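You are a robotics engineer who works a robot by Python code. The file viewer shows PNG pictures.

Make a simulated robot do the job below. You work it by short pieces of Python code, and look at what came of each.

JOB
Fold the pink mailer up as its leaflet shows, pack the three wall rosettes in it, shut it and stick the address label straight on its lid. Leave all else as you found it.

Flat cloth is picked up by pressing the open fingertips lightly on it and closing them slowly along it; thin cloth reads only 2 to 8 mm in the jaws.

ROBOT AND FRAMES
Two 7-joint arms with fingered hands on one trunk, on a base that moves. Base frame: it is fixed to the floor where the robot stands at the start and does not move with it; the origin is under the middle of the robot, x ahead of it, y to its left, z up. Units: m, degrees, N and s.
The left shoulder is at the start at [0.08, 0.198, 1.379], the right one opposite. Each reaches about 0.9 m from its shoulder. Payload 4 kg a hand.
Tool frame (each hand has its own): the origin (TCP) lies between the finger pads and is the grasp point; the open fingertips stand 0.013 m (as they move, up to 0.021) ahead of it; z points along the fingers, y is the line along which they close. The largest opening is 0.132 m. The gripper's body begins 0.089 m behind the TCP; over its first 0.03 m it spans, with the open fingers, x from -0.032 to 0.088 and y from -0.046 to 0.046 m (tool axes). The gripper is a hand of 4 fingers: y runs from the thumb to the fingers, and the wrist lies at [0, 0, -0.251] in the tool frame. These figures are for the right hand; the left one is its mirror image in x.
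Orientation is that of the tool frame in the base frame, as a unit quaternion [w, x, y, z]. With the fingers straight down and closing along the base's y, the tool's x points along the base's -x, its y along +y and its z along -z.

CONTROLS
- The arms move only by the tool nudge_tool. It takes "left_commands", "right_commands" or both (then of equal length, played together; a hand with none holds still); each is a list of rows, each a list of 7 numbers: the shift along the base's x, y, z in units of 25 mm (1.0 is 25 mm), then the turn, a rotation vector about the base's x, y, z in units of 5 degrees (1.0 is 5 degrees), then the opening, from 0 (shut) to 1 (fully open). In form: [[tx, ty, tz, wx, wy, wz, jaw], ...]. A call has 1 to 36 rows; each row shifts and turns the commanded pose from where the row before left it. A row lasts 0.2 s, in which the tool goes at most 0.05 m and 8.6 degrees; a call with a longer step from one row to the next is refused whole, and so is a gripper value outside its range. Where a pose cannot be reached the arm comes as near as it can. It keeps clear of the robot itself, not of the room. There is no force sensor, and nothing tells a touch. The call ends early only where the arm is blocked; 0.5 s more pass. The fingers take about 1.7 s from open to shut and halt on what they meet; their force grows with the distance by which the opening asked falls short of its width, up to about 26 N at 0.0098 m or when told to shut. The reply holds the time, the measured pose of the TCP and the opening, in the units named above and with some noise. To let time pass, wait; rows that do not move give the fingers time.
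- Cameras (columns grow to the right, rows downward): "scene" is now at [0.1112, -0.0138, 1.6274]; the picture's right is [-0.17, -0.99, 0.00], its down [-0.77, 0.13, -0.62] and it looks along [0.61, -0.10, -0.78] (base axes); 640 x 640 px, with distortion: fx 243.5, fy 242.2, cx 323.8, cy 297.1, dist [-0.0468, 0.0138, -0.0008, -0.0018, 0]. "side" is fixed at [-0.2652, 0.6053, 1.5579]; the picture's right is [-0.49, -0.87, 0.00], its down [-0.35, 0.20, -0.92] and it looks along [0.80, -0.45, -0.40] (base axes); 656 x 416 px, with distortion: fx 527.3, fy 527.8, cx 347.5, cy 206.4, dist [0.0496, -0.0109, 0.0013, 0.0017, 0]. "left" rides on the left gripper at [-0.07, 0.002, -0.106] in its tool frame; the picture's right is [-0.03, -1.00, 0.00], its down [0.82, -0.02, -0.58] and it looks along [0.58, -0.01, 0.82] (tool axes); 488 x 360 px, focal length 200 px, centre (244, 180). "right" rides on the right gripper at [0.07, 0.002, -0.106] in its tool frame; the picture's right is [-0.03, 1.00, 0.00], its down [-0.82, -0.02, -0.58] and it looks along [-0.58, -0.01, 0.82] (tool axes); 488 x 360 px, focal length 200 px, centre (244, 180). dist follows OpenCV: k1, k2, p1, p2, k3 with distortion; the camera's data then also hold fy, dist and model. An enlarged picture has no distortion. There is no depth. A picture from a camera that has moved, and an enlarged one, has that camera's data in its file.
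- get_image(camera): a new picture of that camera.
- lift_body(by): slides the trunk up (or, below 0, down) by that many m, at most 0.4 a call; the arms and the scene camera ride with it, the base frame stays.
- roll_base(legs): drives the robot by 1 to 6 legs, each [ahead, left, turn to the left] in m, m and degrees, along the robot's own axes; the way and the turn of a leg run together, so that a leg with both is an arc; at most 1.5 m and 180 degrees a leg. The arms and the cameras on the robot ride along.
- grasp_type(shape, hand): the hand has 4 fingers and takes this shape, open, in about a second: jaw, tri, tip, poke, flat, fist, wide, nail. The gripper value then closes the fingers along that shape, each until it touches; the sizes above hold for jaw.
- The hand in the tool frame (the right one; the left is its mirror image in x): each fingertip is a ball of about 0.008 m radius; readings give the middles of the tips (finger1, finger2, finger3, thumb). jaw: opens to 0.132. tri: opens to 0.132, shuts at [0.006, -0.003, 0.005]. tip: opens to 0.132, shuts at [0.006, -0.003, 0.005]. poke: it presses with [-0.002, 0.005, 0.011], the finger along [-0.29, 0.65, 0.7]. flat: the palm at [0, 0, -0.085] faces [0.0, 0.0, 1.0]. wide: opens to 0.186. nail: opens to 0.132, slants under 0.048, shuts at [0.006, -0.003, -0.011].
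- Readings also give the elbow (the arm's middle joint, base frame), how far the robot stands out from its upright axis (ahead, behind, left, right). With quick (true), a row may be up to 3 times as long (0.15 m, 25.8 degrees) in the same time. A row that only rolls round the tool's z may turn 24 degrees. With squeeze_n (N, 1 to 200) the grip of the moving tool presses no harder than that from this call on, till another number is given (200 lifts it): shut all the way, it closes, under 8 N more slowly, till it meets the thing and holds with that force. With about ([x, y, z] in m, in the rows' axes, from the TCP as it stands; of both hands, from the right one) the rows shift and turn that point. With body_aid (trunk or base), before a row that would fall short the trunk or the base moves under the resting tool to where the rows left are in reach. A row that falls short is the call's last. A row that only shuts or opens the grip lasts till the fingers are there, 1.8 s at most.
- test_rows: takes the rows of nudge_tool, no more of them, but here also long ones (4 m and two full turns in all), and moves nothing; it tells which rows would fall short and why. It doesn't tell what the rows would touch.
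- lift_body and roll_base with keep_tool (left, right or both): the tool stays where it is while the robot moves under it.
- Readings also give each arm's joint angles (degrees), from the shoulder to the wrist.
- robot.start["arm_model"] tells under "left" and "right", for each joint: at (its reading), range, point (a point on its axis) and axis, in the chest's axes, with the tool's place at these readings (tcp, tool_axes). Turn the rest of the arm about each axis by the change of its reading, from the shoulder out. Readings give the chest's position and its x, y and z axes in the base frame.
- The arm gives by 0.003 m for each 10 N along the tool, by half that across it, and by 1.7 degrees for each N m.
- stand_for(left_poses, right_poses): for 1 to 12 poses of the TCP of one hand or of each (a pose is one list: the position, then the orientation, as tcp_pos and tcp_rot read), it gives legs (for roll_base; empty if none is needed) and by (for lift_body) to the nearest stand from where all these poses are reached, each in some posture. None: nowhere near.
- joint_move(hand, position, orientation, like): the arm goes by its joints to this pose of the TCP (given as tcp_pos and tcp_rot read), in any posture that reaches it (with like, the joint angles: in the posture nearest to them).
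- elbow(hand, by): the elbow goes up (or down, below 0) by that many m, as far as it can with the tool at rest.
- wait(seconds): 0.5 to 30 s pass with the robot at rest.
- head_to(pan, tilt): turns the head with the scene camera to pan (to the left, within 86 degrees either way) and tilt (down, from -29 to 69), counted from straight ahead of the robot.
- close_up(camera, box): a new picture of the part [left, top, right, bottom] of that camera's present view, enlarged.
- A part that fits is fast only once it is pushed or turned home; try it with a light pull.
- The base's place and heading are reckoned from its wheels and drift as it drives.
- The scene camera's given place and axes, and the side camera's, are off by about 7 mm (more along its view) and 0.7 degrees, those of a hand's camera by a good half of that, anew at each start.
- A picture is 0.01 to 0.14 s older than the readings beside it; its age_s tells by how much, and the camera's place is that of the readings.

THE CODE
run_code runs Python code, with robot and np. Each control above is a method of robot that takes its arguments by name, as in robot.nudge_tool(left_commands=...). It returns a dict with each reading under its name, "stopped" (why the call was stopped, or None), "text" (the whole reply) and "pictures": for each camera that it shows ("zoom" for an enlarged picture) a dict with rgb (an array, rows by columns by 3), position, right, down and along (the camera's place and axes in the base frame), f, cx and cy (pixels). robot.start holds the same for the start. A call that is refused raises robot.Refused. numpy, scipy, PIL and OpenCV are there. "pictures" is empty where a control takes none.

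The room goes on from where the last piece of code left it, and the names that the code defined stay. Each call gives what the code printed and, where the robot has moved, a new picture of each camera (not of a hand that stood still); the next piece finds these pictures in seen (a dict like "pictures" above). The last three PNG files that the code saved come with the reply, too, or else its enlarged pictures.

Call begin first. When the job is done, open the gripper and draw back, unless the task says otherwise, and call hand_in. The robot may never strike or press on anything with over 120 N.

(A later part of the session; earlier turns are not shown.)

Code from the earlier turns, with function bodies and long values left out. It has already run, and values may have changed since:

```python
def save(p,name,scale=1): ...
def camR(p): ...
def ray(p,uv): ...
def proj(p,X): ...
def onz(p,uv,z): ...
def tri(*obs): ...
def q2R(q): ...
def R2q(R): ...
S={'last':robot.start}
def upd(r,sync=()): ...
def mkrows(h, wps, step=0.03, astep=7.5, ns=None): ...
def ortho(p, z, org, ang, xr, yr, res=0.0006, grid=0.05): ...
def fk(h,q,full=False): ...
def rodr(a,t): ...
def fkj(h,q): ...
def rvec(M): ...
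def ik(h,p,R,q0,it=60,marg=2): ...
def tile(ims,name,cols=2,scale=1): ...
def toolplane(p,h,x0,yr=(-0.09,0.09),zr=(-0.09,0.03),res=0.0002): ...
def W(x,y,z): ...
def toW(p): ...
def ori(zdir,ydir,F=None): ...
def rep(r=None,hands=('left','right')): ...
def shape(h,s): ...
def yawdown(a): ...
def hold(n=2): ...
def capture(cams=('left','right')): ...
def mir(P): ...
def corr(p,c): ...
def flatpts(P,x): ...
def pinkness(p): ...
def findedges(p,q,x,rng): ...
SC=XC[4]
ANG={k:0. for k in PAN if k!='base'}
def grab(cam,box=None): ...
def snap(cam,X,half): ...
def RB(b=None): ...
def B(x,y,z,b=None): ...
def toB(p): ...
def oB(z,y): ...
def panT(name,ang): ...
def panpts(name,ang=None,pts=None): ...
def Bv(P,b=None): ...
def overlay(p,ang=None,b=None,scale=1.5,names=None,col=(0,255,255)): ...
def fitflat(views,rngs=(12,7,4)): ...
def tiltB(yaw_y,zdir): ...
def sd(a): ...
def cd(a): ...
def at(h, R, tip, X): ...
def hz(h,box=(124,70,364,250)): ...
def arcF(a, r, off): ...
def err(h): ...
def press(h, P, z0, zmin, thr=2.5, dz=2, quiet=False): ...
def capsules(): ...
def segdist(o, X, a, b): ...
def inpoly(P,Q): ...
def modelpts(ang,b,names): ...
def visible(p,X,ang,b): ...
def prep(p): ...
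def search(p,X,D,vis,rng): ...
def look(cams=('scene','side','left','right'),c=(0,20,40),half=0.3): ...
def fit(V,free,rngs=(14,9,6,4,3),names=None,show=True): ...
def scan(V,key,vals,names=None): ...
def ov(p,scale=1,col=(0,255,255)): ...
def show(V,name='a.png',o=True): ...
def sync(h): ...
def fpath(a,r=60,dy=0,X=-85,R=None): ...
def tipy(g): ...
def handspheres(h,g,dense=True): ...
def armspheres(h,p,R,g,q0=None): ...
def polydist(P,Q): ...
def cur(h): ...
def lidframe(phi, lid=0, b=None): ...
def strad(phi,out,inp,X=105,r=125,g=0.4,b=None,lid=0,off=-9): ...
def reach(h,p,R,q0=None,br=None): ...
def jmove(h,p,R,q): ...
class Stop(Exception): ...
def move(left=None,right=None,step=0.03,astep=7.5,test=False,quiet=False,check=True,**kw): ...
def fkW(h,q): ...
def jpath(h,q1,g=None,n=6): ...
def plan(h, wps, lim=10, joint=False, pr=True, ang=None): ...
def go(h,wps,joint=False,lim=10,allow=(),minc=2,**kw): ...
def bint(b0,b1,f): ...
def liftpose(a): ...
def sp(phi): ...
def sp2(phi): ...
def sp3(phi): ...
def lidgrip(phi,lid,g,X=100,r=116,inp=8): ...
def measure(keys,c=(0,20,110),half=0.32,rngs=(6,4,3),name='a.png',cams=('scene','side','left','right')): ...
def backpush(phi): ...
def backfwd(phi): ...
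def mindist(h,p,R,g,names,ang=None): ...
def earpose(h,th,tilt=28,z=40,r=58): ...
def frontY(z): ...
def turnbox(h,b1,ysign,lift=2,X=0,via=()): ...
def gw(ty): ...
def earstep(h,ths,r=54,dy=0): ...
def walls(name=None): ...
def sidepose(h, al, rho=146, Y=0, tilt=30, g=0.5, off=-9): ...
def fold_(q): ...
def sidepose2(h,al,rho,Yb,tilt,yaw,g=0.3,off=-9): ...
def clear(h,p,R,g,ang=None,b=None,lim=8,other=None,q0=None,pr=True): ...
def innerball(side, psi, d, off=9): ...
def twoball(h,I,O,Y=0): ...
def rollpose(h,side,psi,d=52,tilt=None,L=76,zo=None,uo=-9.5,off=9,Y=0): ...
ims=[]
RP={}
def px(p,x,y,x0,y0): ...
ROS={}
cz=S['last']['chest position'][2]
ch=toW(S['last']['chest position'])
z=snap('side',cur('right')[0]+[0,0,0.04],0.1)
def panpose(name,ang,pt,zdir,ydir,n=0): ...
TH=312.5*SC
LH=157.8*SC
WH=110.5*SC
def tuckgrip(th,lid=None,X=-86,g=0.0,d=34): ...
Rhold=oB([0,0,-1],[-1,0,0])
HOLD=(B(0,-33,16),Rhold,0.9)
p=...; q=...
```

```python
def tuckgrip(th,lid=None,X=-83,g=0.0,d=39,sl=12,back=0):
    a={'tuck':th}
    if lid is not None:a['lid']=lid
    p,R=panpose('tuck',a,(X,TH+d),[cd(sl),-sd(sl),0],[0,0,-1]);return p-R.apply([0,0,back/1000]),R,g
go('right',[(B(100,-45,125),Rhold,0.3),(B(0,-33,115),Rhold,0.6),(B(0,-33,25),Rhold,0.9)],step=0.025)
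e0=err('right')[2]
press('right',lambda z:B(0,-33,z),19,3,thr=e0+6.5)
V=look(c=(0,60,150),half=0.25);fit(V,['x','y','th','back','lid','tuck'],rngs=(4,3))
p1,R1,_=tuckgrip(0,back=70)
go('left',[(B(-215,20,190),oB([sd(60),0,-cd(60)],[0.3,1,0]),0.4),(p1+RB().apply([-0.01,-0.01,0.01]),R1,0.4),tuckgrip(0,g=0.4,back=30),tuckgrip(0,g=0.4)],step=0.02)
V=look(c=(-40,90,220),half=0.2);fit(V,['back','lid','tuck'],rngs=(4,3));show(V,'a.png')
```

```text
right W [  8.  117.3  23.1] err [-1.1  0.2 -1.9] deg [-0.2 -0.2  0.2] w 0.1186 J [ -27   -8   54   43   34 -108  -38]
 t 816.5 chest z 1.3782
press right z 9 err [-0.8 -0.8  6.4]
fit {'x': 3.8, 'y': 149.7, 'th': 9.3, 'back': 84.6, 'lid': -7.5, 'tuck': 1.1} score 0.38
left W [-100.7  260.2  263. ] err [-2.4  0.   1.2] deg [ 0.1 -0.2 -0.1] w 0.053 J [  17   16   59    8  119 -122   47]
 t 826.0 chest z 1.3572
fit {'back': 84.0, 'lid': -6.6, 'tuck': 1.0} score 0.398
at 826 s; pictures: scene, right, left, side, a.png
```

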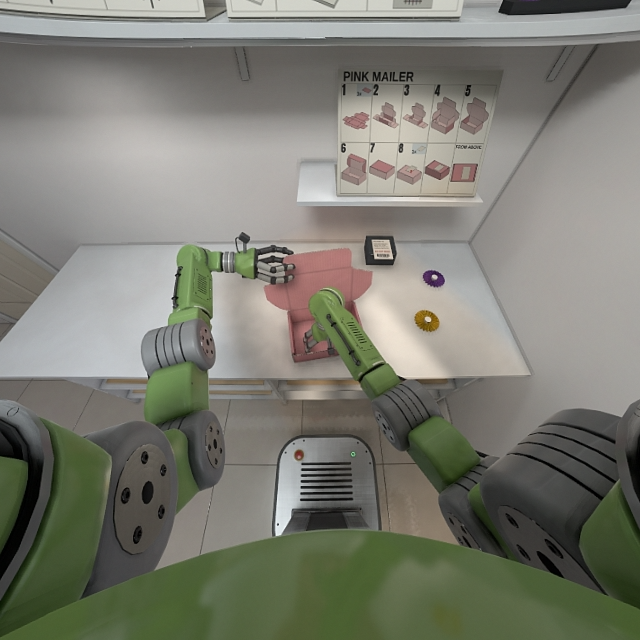

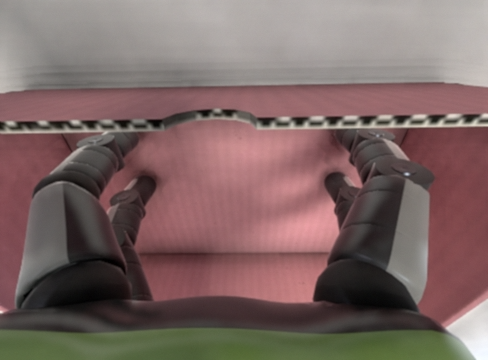

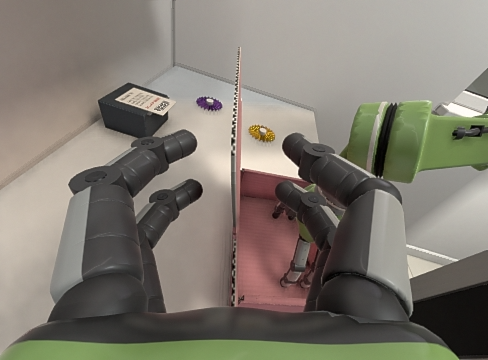

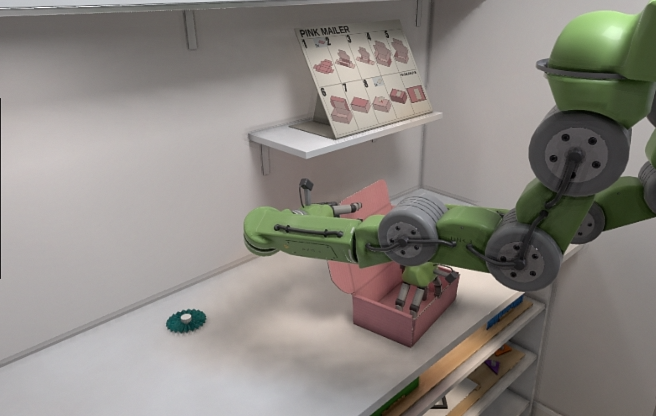

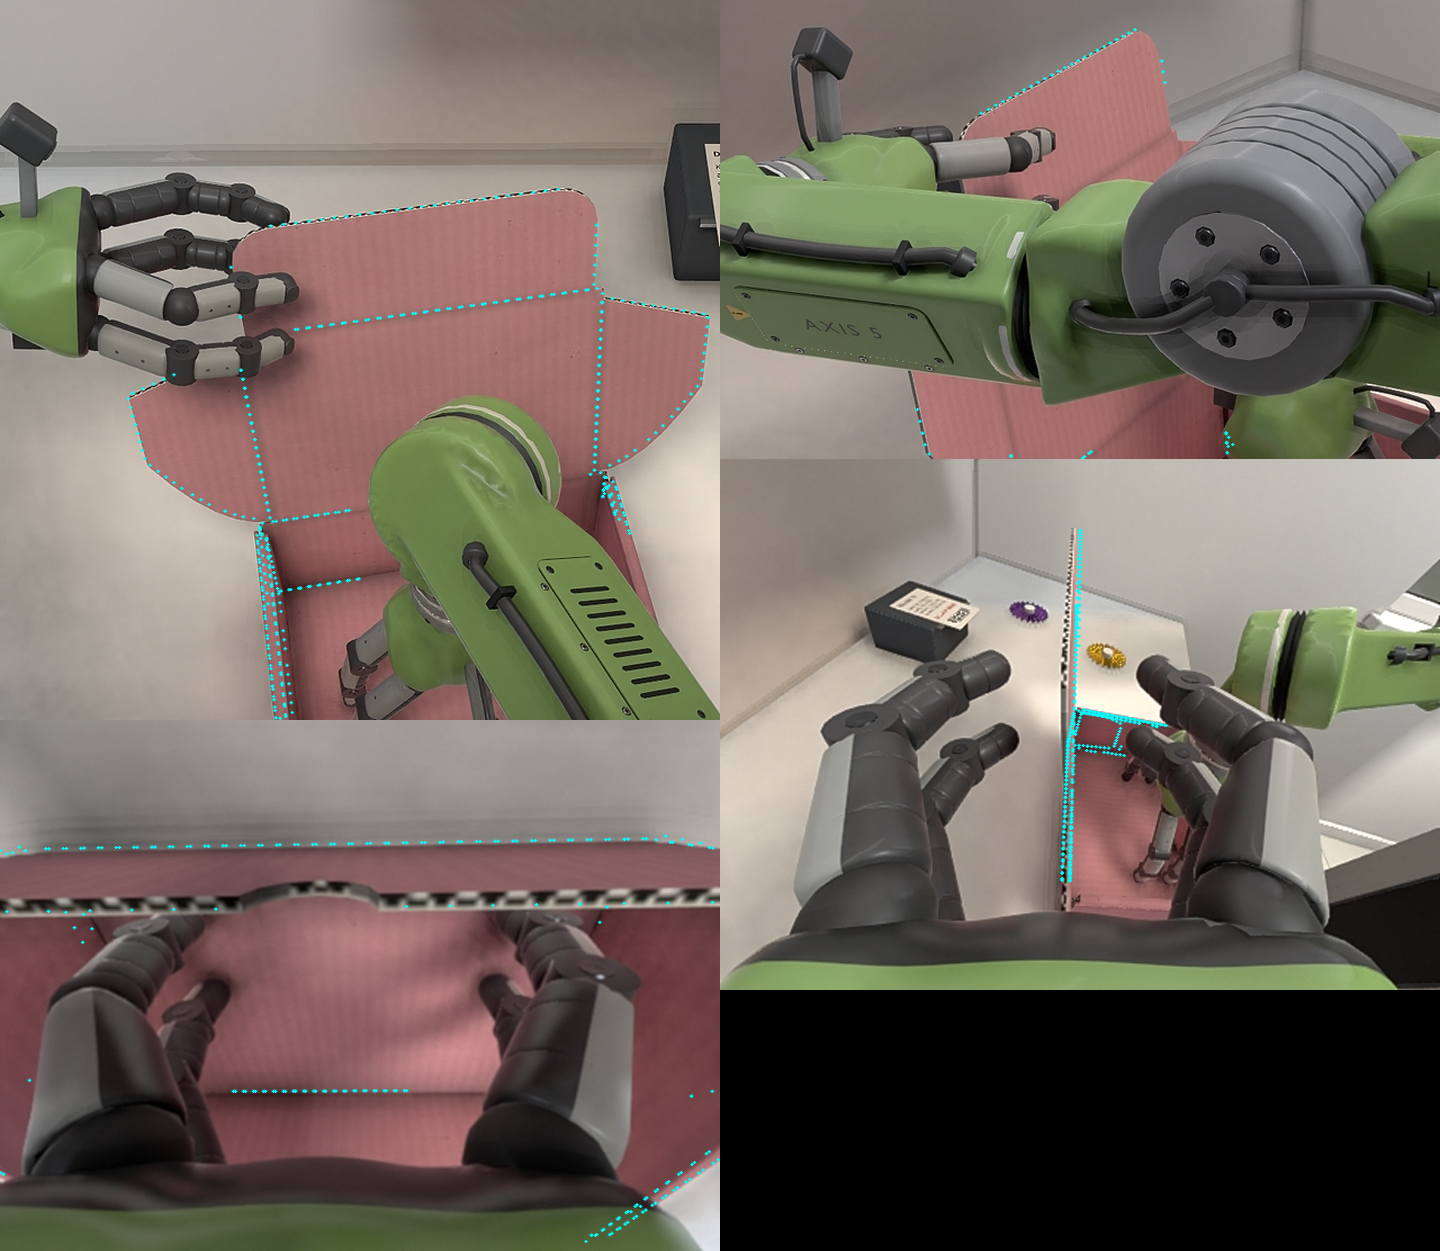

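```python
move(left=[(None,None,0.0)],squeeze_n=20,quiet=True)
L0=ANG['lid']
move(left=[tuckgrip(th,lid=L0+min(th,30)/30*4) for th in(10,20,30,40,50)],step=0.008,astep=3)
ANG.update(tuck=44,lid=L0+4)
V=look(c=(-40,90,220),half=0.2);fit(V,['back','lid','tuck'],rngs=(6,4,3));show(V,'b.png')
move(left=[tuckgrip(th,lid=L0+4) for th in(60,70,80,90,98)],step=0.008,astep=3)
ANG.update(tuck=90)
V=look(c=(-40,90,220),half=0.2);fit(V,['back','lid','tuck'],rngs=(6,4,3));show(V,'a.png');print(S['last']['left_fingertips'])
```

```text
left W [-92.5 214.4 257. ] err [-1.4 -1.6  1.9] deg [-0.1 -0.3 -0. ] w 0.0 J [  19  -13   67   37  118 -112   -5]
 t 833.0 chest z 1.3565
fit {'back': 84.8, 'lid': -3.1, 'tuck': 45.9} score 0.4
left W [-89.1 198.5 227.7] err [-0.6 -1.2  1.6] deg [-0.3 -0.2 -0.2] w 0.0 J [  19  -14   53   47  124 -107  -60]
 t 837.2 chest z 1.3565
fit {'back': 85.2, 'lid': -3.3, 'tuck': 93.0} score 0.401
[[-0.0184, 0.0105, 0.0048], [0.0186, 0.0065, 0.004], [0.0179, -0.0051, 0.0051], [-0.0177, -0.0027, 0.0048]]
at 837 s; pictures: scene, left, side, b.png, a.png
```

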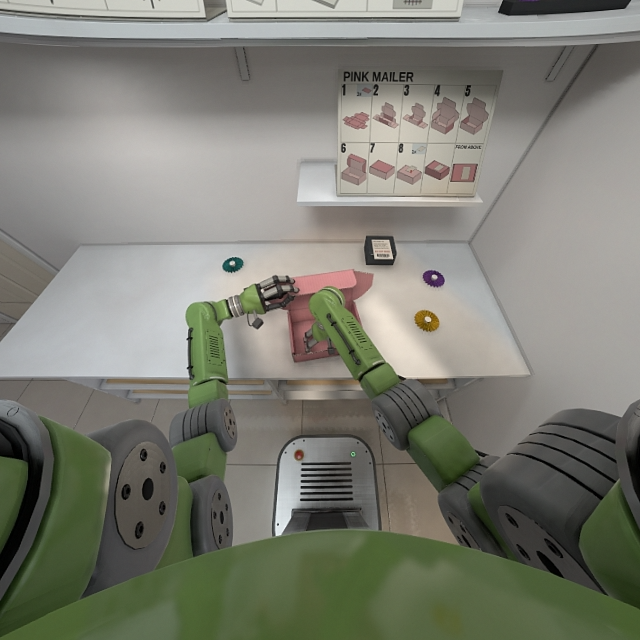

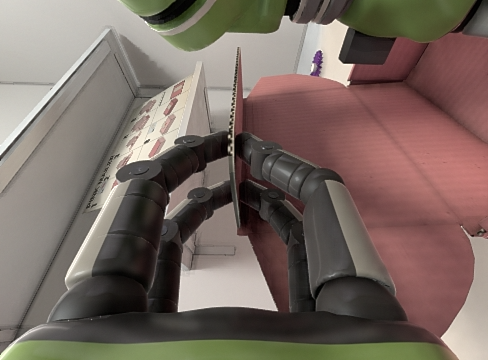

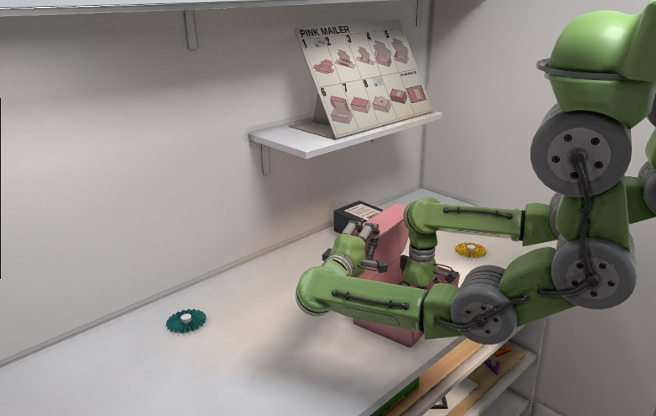

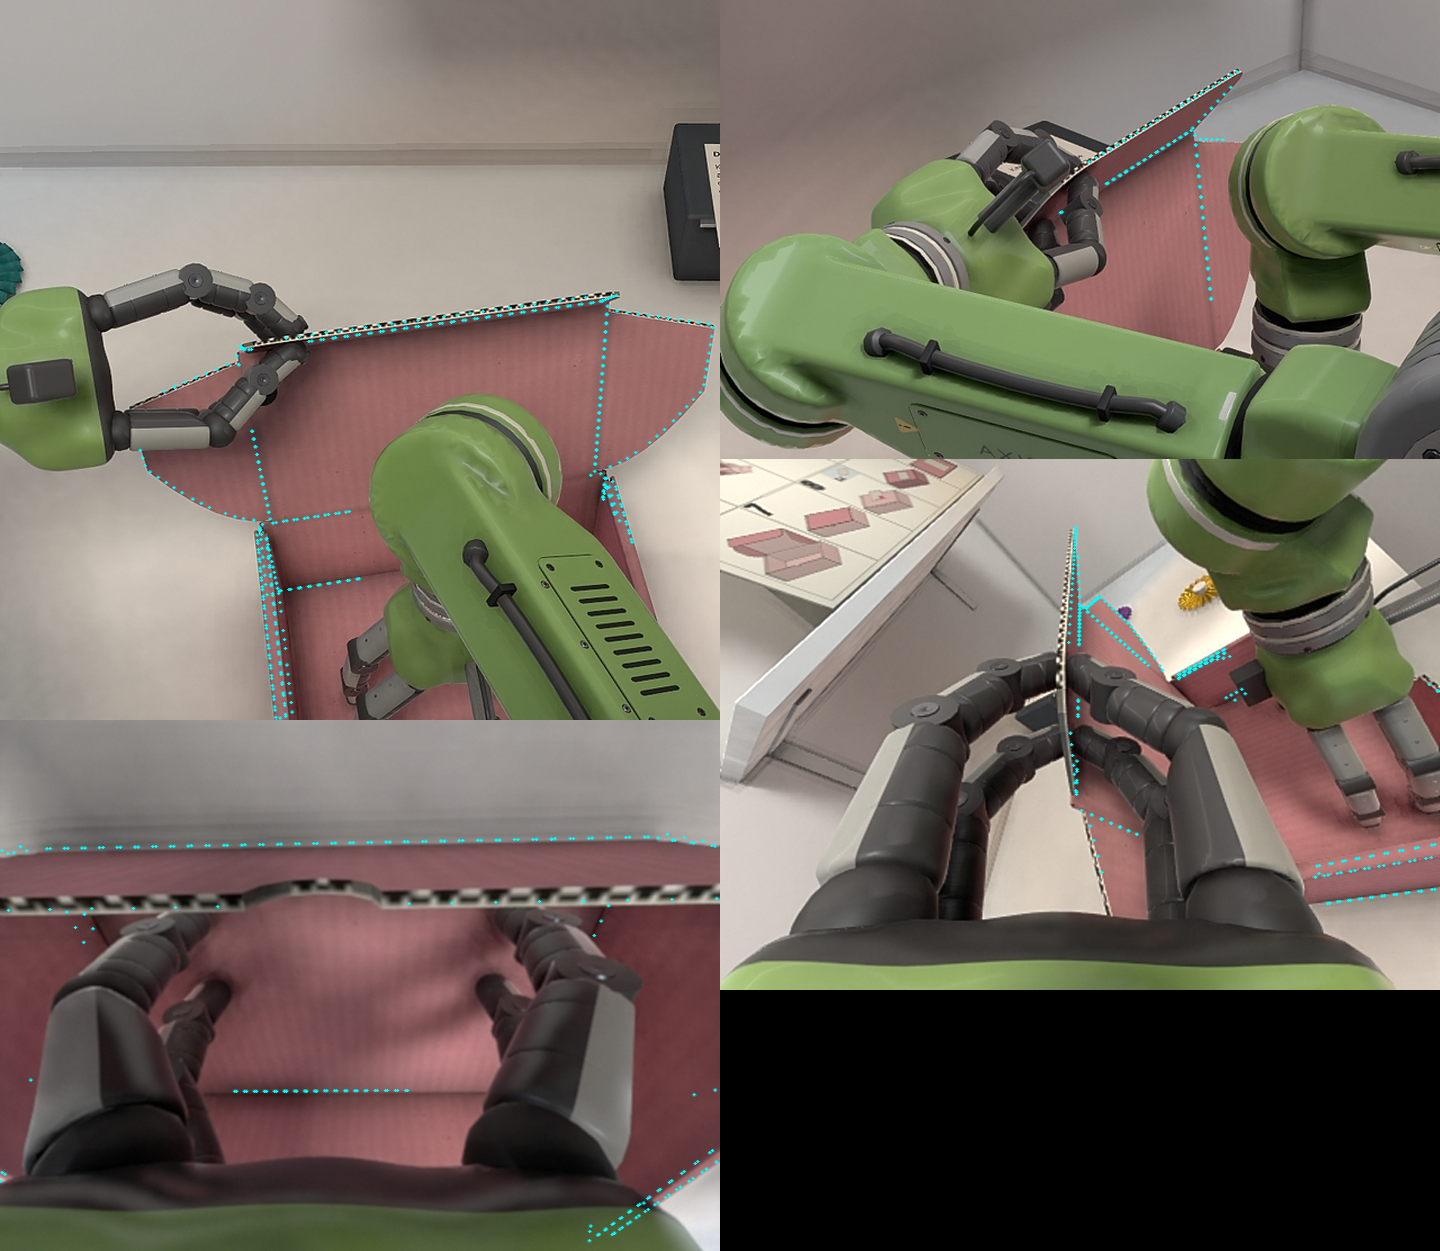

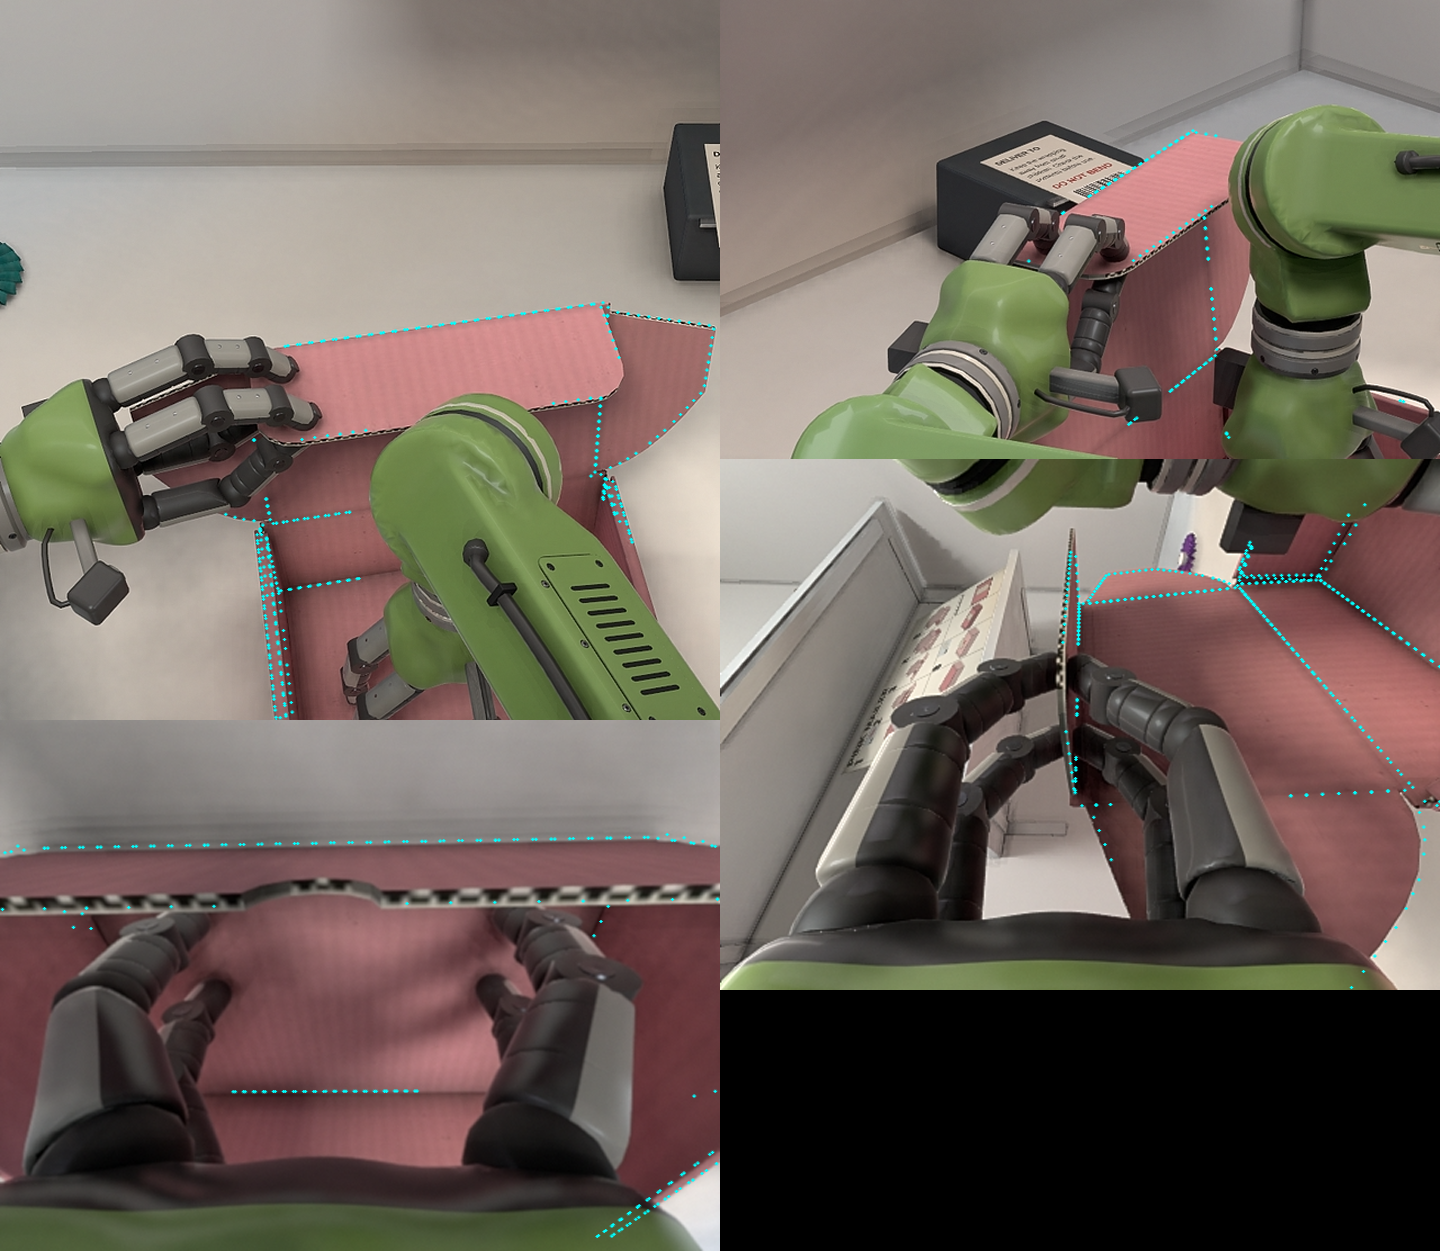

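```python
move(left=[tuckgrip(103,lid=L0+4)],step=0.006,astep=2,quiet=True)
move(left=[tuckgrip(th,lid=L0+l) for th,l in[(90,3),(80,2),(70,1),(62,0)]],step=0.008,astep=3,quiet=True)
move(left=[(None,None,0.3)],squeeze_n=200,quiet=True)
move(left=[tuckgrip(62,lid=L0,g=0.3,back=40),tuckgrip(62,lid=L0,g=0.3,back=110)],step=0.02)
ANG.update(tuck=61,lid=L0)
V=look(c=(-40,90,190),half=0.22);fit(V,['x','y','th','back','lid','tuck','wingL'],rngs=(6,4,3));show(V,'a.png')
def wingpose(h,th,d=50,hh=88,tilt=55,g=0.15,off=9,dn=0,lid=None,down=10):
    # pushing pair (along the crease) on the outer face of the wing; tool leans 'tilt' from the lid's normal
    sg=1 if h=='right' else -1;a={} if lid is None else {'lid':lid}
    u=d*cd(th)+off*sd(th);n=d*sd(th)-off*cd(th)+dn
    p,R=panpose('lid',a,(sg*(WH+u),LH+hh),[-sg*sd(tilt),-sd(down),-cd(tilt)],[-sg*cd(tilt),0,sd(tilt)],n)
    return at(h,R,(0,-(8+66*g),5),p),R,g
q=None
for th,t,g in[(-12,80,0.45),(0,80,0.45),(20,75,0.4),(45,65,0.3),(70,55,0.2),(90,50,0.1),(112,45,0.1)]:
    p,R,g=wingpose('left',th,tilt=t,g=g);print(th,toB(p),end=' ');ok,hits,q=clear('left',p,R,g,ang={'wingL':max(th,0)},other=cur('right'),q0=q,lim=8)
```

```text
left W [-195.3  181.6  264.8] err [-0.7 -0.6  0.8] deg [ 0.  -0.2 -0.1] w 0.0402 J [  33  -10   64   36  130 -132   -4]
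 t 845.8 chest z 1.3647
fit {'x': 4.2, 'y': 150.1, 'th': 9.1, 'back': 85.8, 'lid': -7.2, 'tuck': 61.3, 'wingL': -0.0} score 0.392
-12 [-152.4   80.7  168.7] left reach [  27    6   29   51  119 -122 -133] {}
0 [-155.4   70.7  170.7] left reach [  28    3   30   53  120 -123 -131] {'wingL:Mtip': -1, 'wingL:Md': 0, 'wingL:Mm': 2}
20 [-153.    56.8  173.5] left reach [  28   -6   34   62  117 -118 -131] {'wingL:Mtip': 0, 'wingL:Md': 2, 'wingL:Mm': 7}
45 [-141.5   44.   176.1] left reach [  27  -19   37   75  108 -104 -132] {'wingL:Mtip': -1, 'wingL:Md': 3}
70 [-124.5   36.3  177.6] left reach [  22  -29   38   86   96  -86 -135] {'wingL:Mtip': -2, 'wingL:Md': 3}
90 [-110.5   36.1  177.7] left reach [  17  -33   38   90   89  -75 -135] {'wingL:Ptip': 2, 'wingL:Pd': 4, 'wingL:Mtip': -2, 'wingL:Md': 3}
112 [-89.9  36.9 177.5] left reach [  10  -36   38   93   79  -61 -133] {'wingL:Ptip': 1, 'wingL:Pd': 4, 'wingL:Mtip': -3, 'wingL:Md': 3}
at 846 s; pictures: scene, left, side, a.png
```

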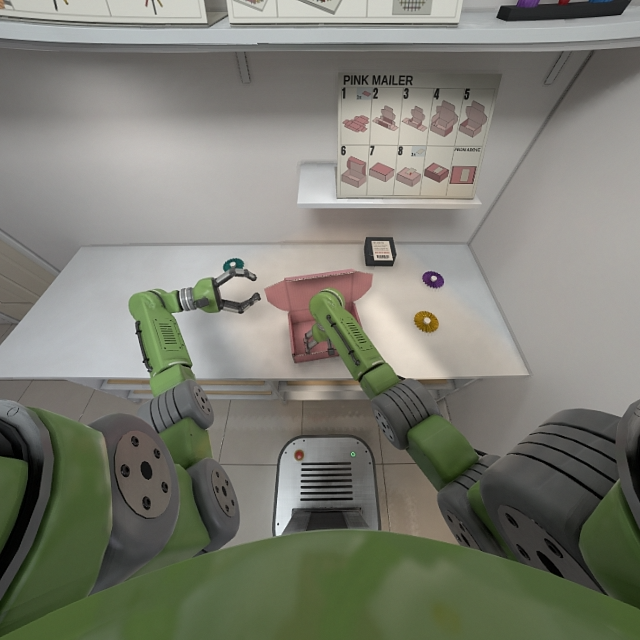

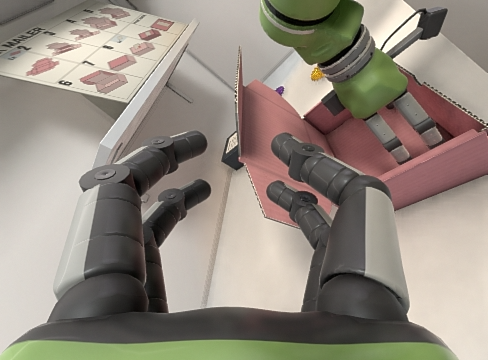

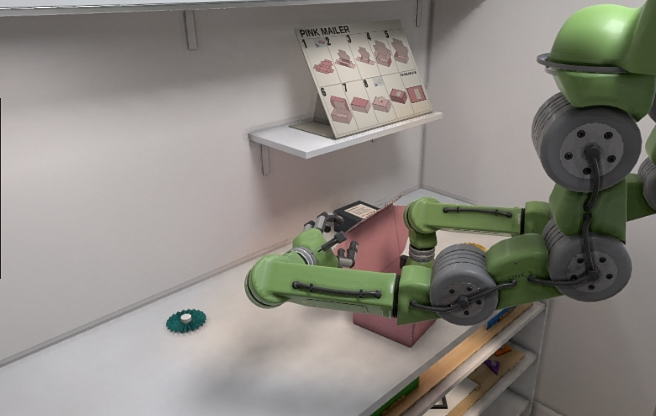

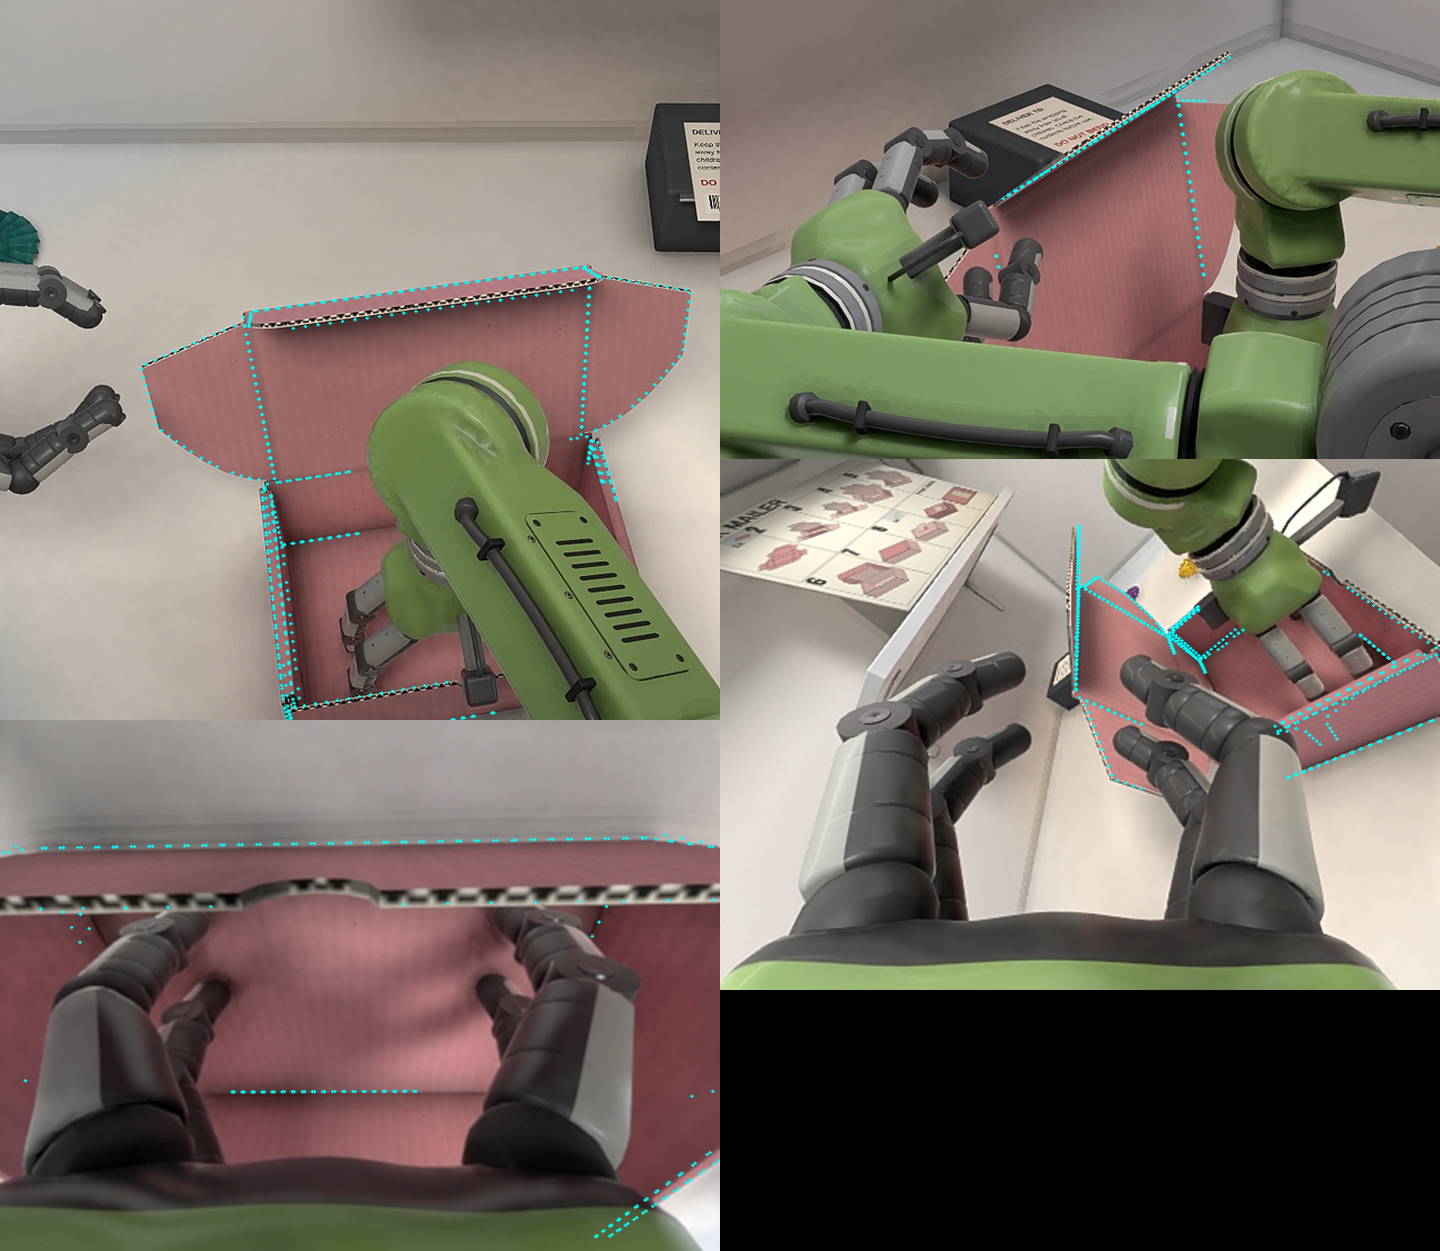

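```python
def wingpose(h,th,d=47,hh=88,tilt=55,g=0.35,off=9,dn=0,lid=None,down=8):
    sg=1 if h=='right' else -1;a={} if lid is None else {'lid':lid}
    u=d*cd(th)+off*sd(th);n=d*sd(th)-off*cd(th)+dn
    p,R=panpose('lid',a,(sg*(WH+u),LH+hh),[-sg*sd(tilt),-sd(down),-cd(tilt)],[sg*cd(tilt),0,-sd(tilt)],n)
    return at(h,R,(0,(8+66*g),5),p),R,g
WSEQ=[(-8,82,0),(0,82,0),(10,80,8),(25,76,14),(45,70,14),(60,65,11),(75,62,6),(90,60,1),(102,58,-2),(113,56,-4)]
h='left';q=None
for th,t,dn in WSEQ:
    p,R,g=wingpose(h,th,tilt=t);print(th,end=' ');ok,hits,q=clear(h,p,R,g,ang={'wingL':max(th,0)},other=cur('right'),q0=q,lim=8)
go(h,[wingpose(h,-8,d=100,tilt=82),wingpose(h,-10,tilt=82)],step=0.02,allow=('wingL:P',),quiet=True)
WP=[wingpose(h,th,tilt=t,dn=dn) for th,t,dn in WSEQ]
move(left=WP[1:6],step=0.006,astep=3)
A0=dict(ANG);ANG.update(wingL=60,lid=ANG['lid']+3,back=88)
V=look(c=(-80,70,160),half=0.2);scan(V,'lid',range(-10,12,2));scan(V,'wingL',range(40,80,3));fit(V,['back','lid','tuck','wingL'],rngs=(6,4,3));show(V,'a.png')
```

```text
-8 left reach [  27    4   54   14  119 -121   33] {'wingL:Ptip': 6, 'wingL:Pd': 7}
0 left reach [  27    2   56   14  119 -121   34] {'wingL:Ptip': 0, 'wingL:Pd': 1, 'wingL:Pm': 4}
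10 left reach [  28   -4   61   17  118 -119   34] {'wingL:Ptip': 0, 'wingL:Pd': 2, 'wingL:Pm': 7}
25 left reach [  28  -14   68   22  116 -115   34] {'wingL:Ptip': 0, 'wingL:Pd': 2}
45 left reach [  27  -28   76   30  112 -106   32] {'wingL:Ptip': -1, 'wingL:Pd': 3}
60 left reach [ 26 -38  80  36 108 -97  30] {'wingL:Ptip': -1, 'wingL:Pd': 3}
75 left reach [ 24 -45  82  41 106 -90  28] {'wingL:Ptip': -2, 'wingL:Pd': 3}
90 left reach [ 21 -49  83  44 104 -84  27] {'wingL:Ptip': -2, 'wingL:Pd': 3}
102 left reach [ 18 -51  84  46 102 -79  25] {'wingL:Ptip': -2, 'wingL:Pd': 3}
113 left reach [ 15 -54  84  48 100 -73  24] {'wingL:Ptip': -2, 'wingL:Pd': 3}
plan left [  27    5   54   12  118 -120   32] {'wingL:Ptip': 8, 'wingL:Pd': 9}
left W [-129.1  151.4  180.9] err [-1.5 -1.   0.8] deg [-0.1  0.2 -0.1] w 0.0464 J [ 27 -40  76  46 109 -99  34]
 t 852.2 chest z 1.3627
fit {'back': 89.2, 'lid': 0.4, 'tuck': 60.4, 'wingL': 53.9} score 0.435
at 852 s; pictures: scene, left, side, a.png
```

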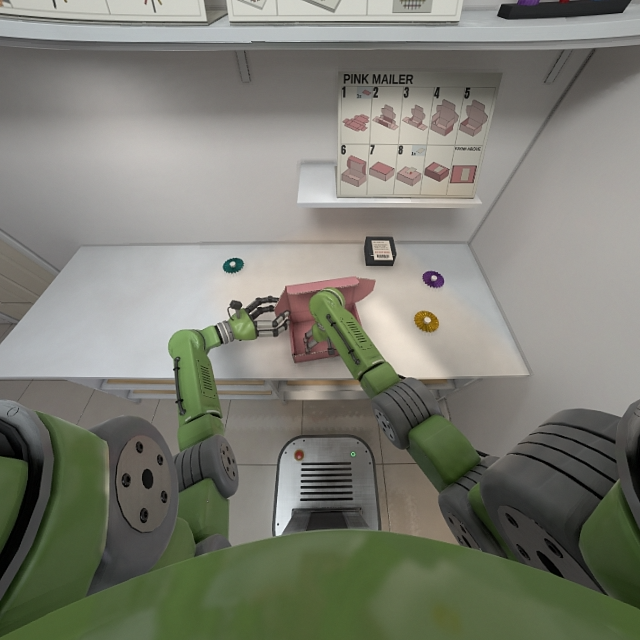

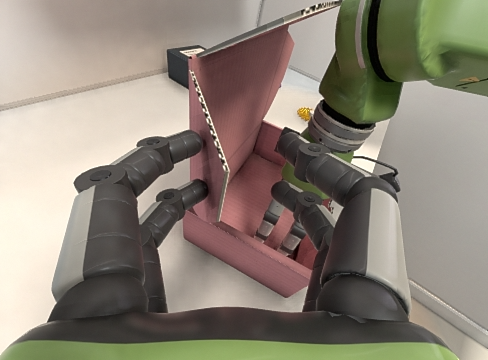

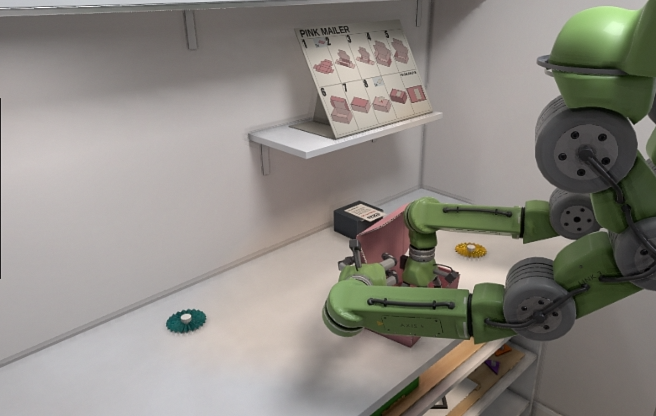

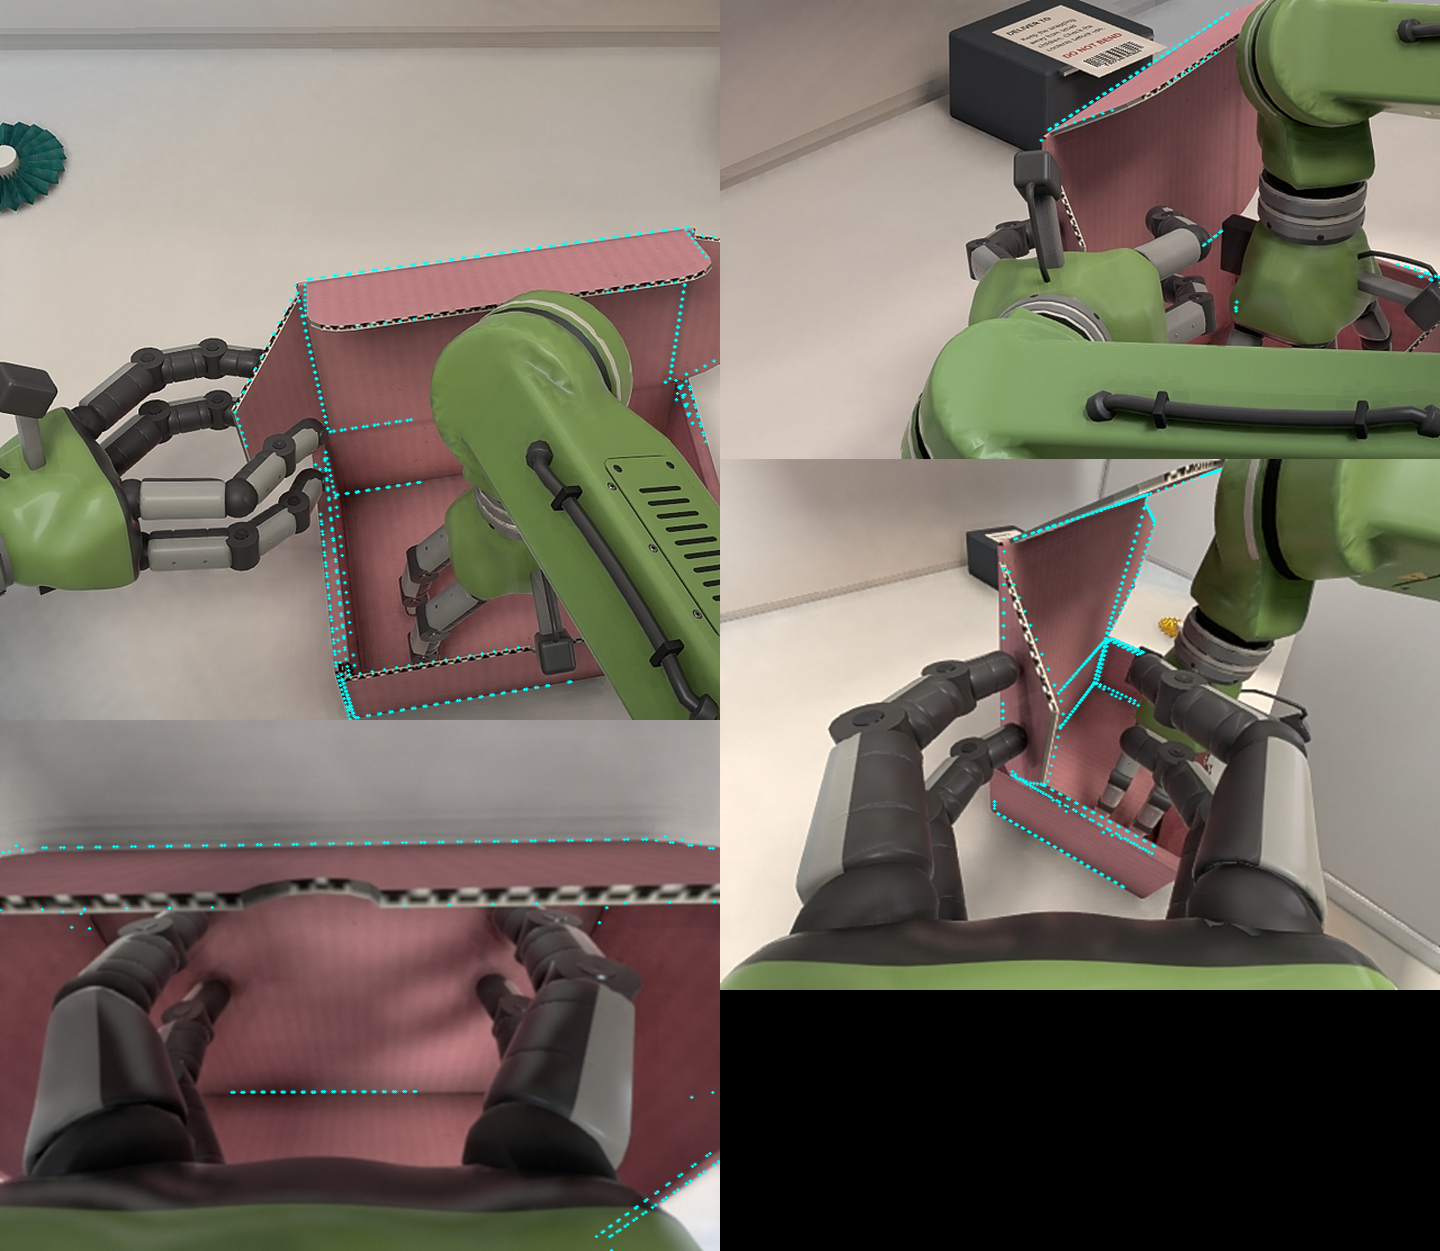

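```python
move(left=WP[6:9],step=0.006,astep=3)
ANG.update(wingL=102,lid=-3)
V=look(c=(-80,70,160),half=0.2);scan(V,'lid',range(-12,8,2));scan(V,'wingL',range(90,120,3));fit(V,['back','lid','tuck','wingL'],rngs=(6,4,3));show(V,'a.png')
```

```text
left wanted [-92.6 160.6 179.6] got [-122.4  152.6  182.8]
Traceback (most recent call last):
  File "code121", line 1, in <module>
    move(left=WP[6:9],step=0.006,astep=3)
    ~~~~^^^^^^^^^^^^^^^^^^^^^^^^^^^^^^^^^
  File "code37", line 24, in move
    raise Stop(str(r['stopped'])+str(odd))
Stop: stopped in row 4 (left hand): the arm was blocked (arm near the robot's body); the commanded pose is now the measured one["stopped in row 4 (left hand): the arm was blocked (arm near the robot's body); the commanded pose is now the measured one"]
at 854 s; pictures: scene, left, side
```

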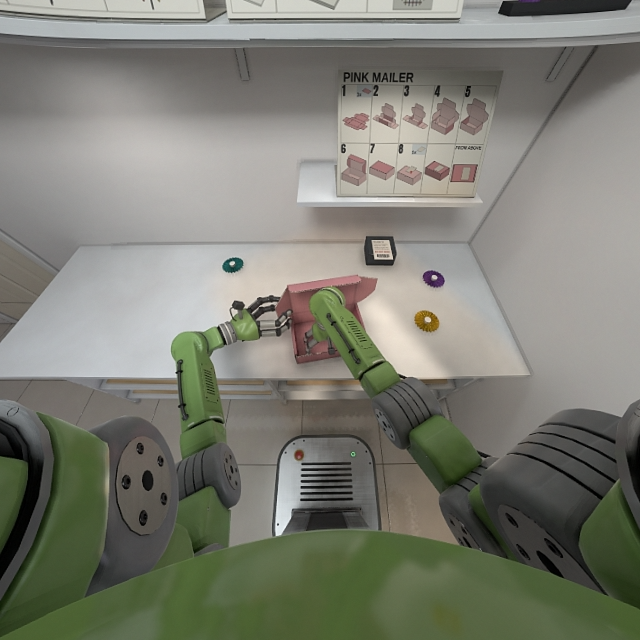

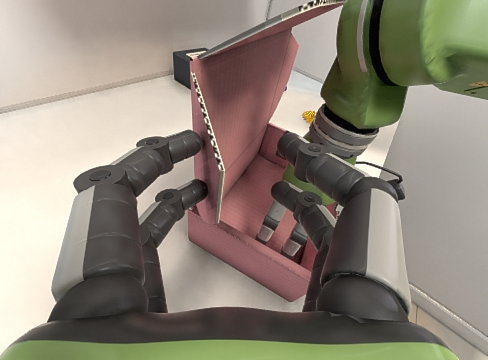

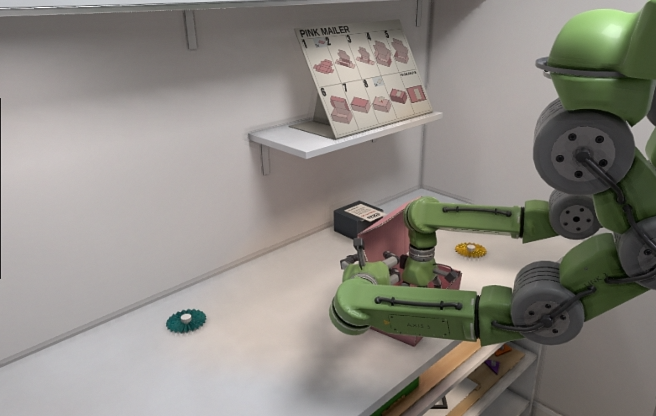

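```python
rep();print(S['last']['left_elbow'],S['last']['trunk travel left (down, up)'])
r=robot.lift_body(by=0.06,keep_tool='both');print(r['stopped']);upd(r);rep()
upd(r,['left','right'])
p,R,g=cur('right');move(right=[(p-np.array([0,0,0.007]),None,None)],step=0.004)
V=look(c=(-80,70,160),half=0.2);fit(V,['x','y','th','back','lid','tuck','wingL'],rngs=(6,4,3));show(V,'a.png')
q=None
for th,t in[(62,72),(75,76),(90,76),(102,72),(113,68)]:
    p,R,g=wingpose('left',th,tilt=t,d=38);print(th,end=' ');ok,hits,q=clear('left',p,R,g,ang={'wingL':th},other=cur('right'),q0=q,lim=25)
```

```text
left W [-122.4  152.6  182.8] err [0. 0. 0.] deg [0. 0. 0.] w 0.0464 J [ 26 -43  75  50 107 -95  33]
right W [  8.2 118.6  16.2] err [-0.9  1.5  7.2] deg [-0.2 -0.1  0.4] w 0.1176 J [ -27  -10   63   34   33 -105  -40]
 t 853.7 chest z 1.3596
[0.171, 0.0169, 1.114] [-0.769, 0.071]
None
left W [-121.7  152.   181.1] err [ 0.7 -0.5 -1.7] deg [ 0.  -0.1 -0.1] w 0.0472 J [ 26 -39  73  41 108 -94  26]
right W [  7.7 118.5  16.1] err [-1.5  1.5  7.1] deg [0.  0.  0.4] w 0.1176 J [-27  -7  60  28  29 -96 -44]
 t 856.6 chest z 1.3988
right W [  7.8 118.8  16.7] err [0.2 0.3 7.6] deg [0.1 0.1 0. ] w 0.1171 J [-27  -6  59  27  29 -95 -45]
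 t 857.3 chest z 1.3964
fit {'x': 10.3, 'y': 148.9, 'th': 9.7, 'back': 90.2, 'lid': -2.0, 'tuck': 61.8, 'wingL': 51.0} score 0.387
62 left reach [  27  -28   65   34  115 -104   16] {'wingL:Ptip': -2, 'wingL:Pd': 3, 'wingL:Pm': 18}
75 left reach [  26  -25   64   32  116 -109   18] {'wingL:Ptip': -2, 'wingL:Pd': 3, 'wingL:Pm': 19, 'wingL:Mtip': 24}
90 left reach [  25  -27   65   33  116 -107   17] {'wingL:Ptip': -2, 'wingL:Pd': 3, 'wingL:Pm': 19, 'wingL:Mtip': 23}
102 left reach [ 23 -32  67  37 114 -99  15] {'wingL:Ptip': -2, 'wingL:Pd': 3, 'wingL:Pm': 18, 'wingL:Mtip': 24}
113 left reach [ 20 -37  68  40 112 -91  12] {'wingL:Ptip': -2, 'wingL:Pd': 3, 'wingL:Pm': 18, 'OTHER:Mtip': 15, 'OTHER:Md': 18}
at 857 s; pictures: scene, side, a.png
```

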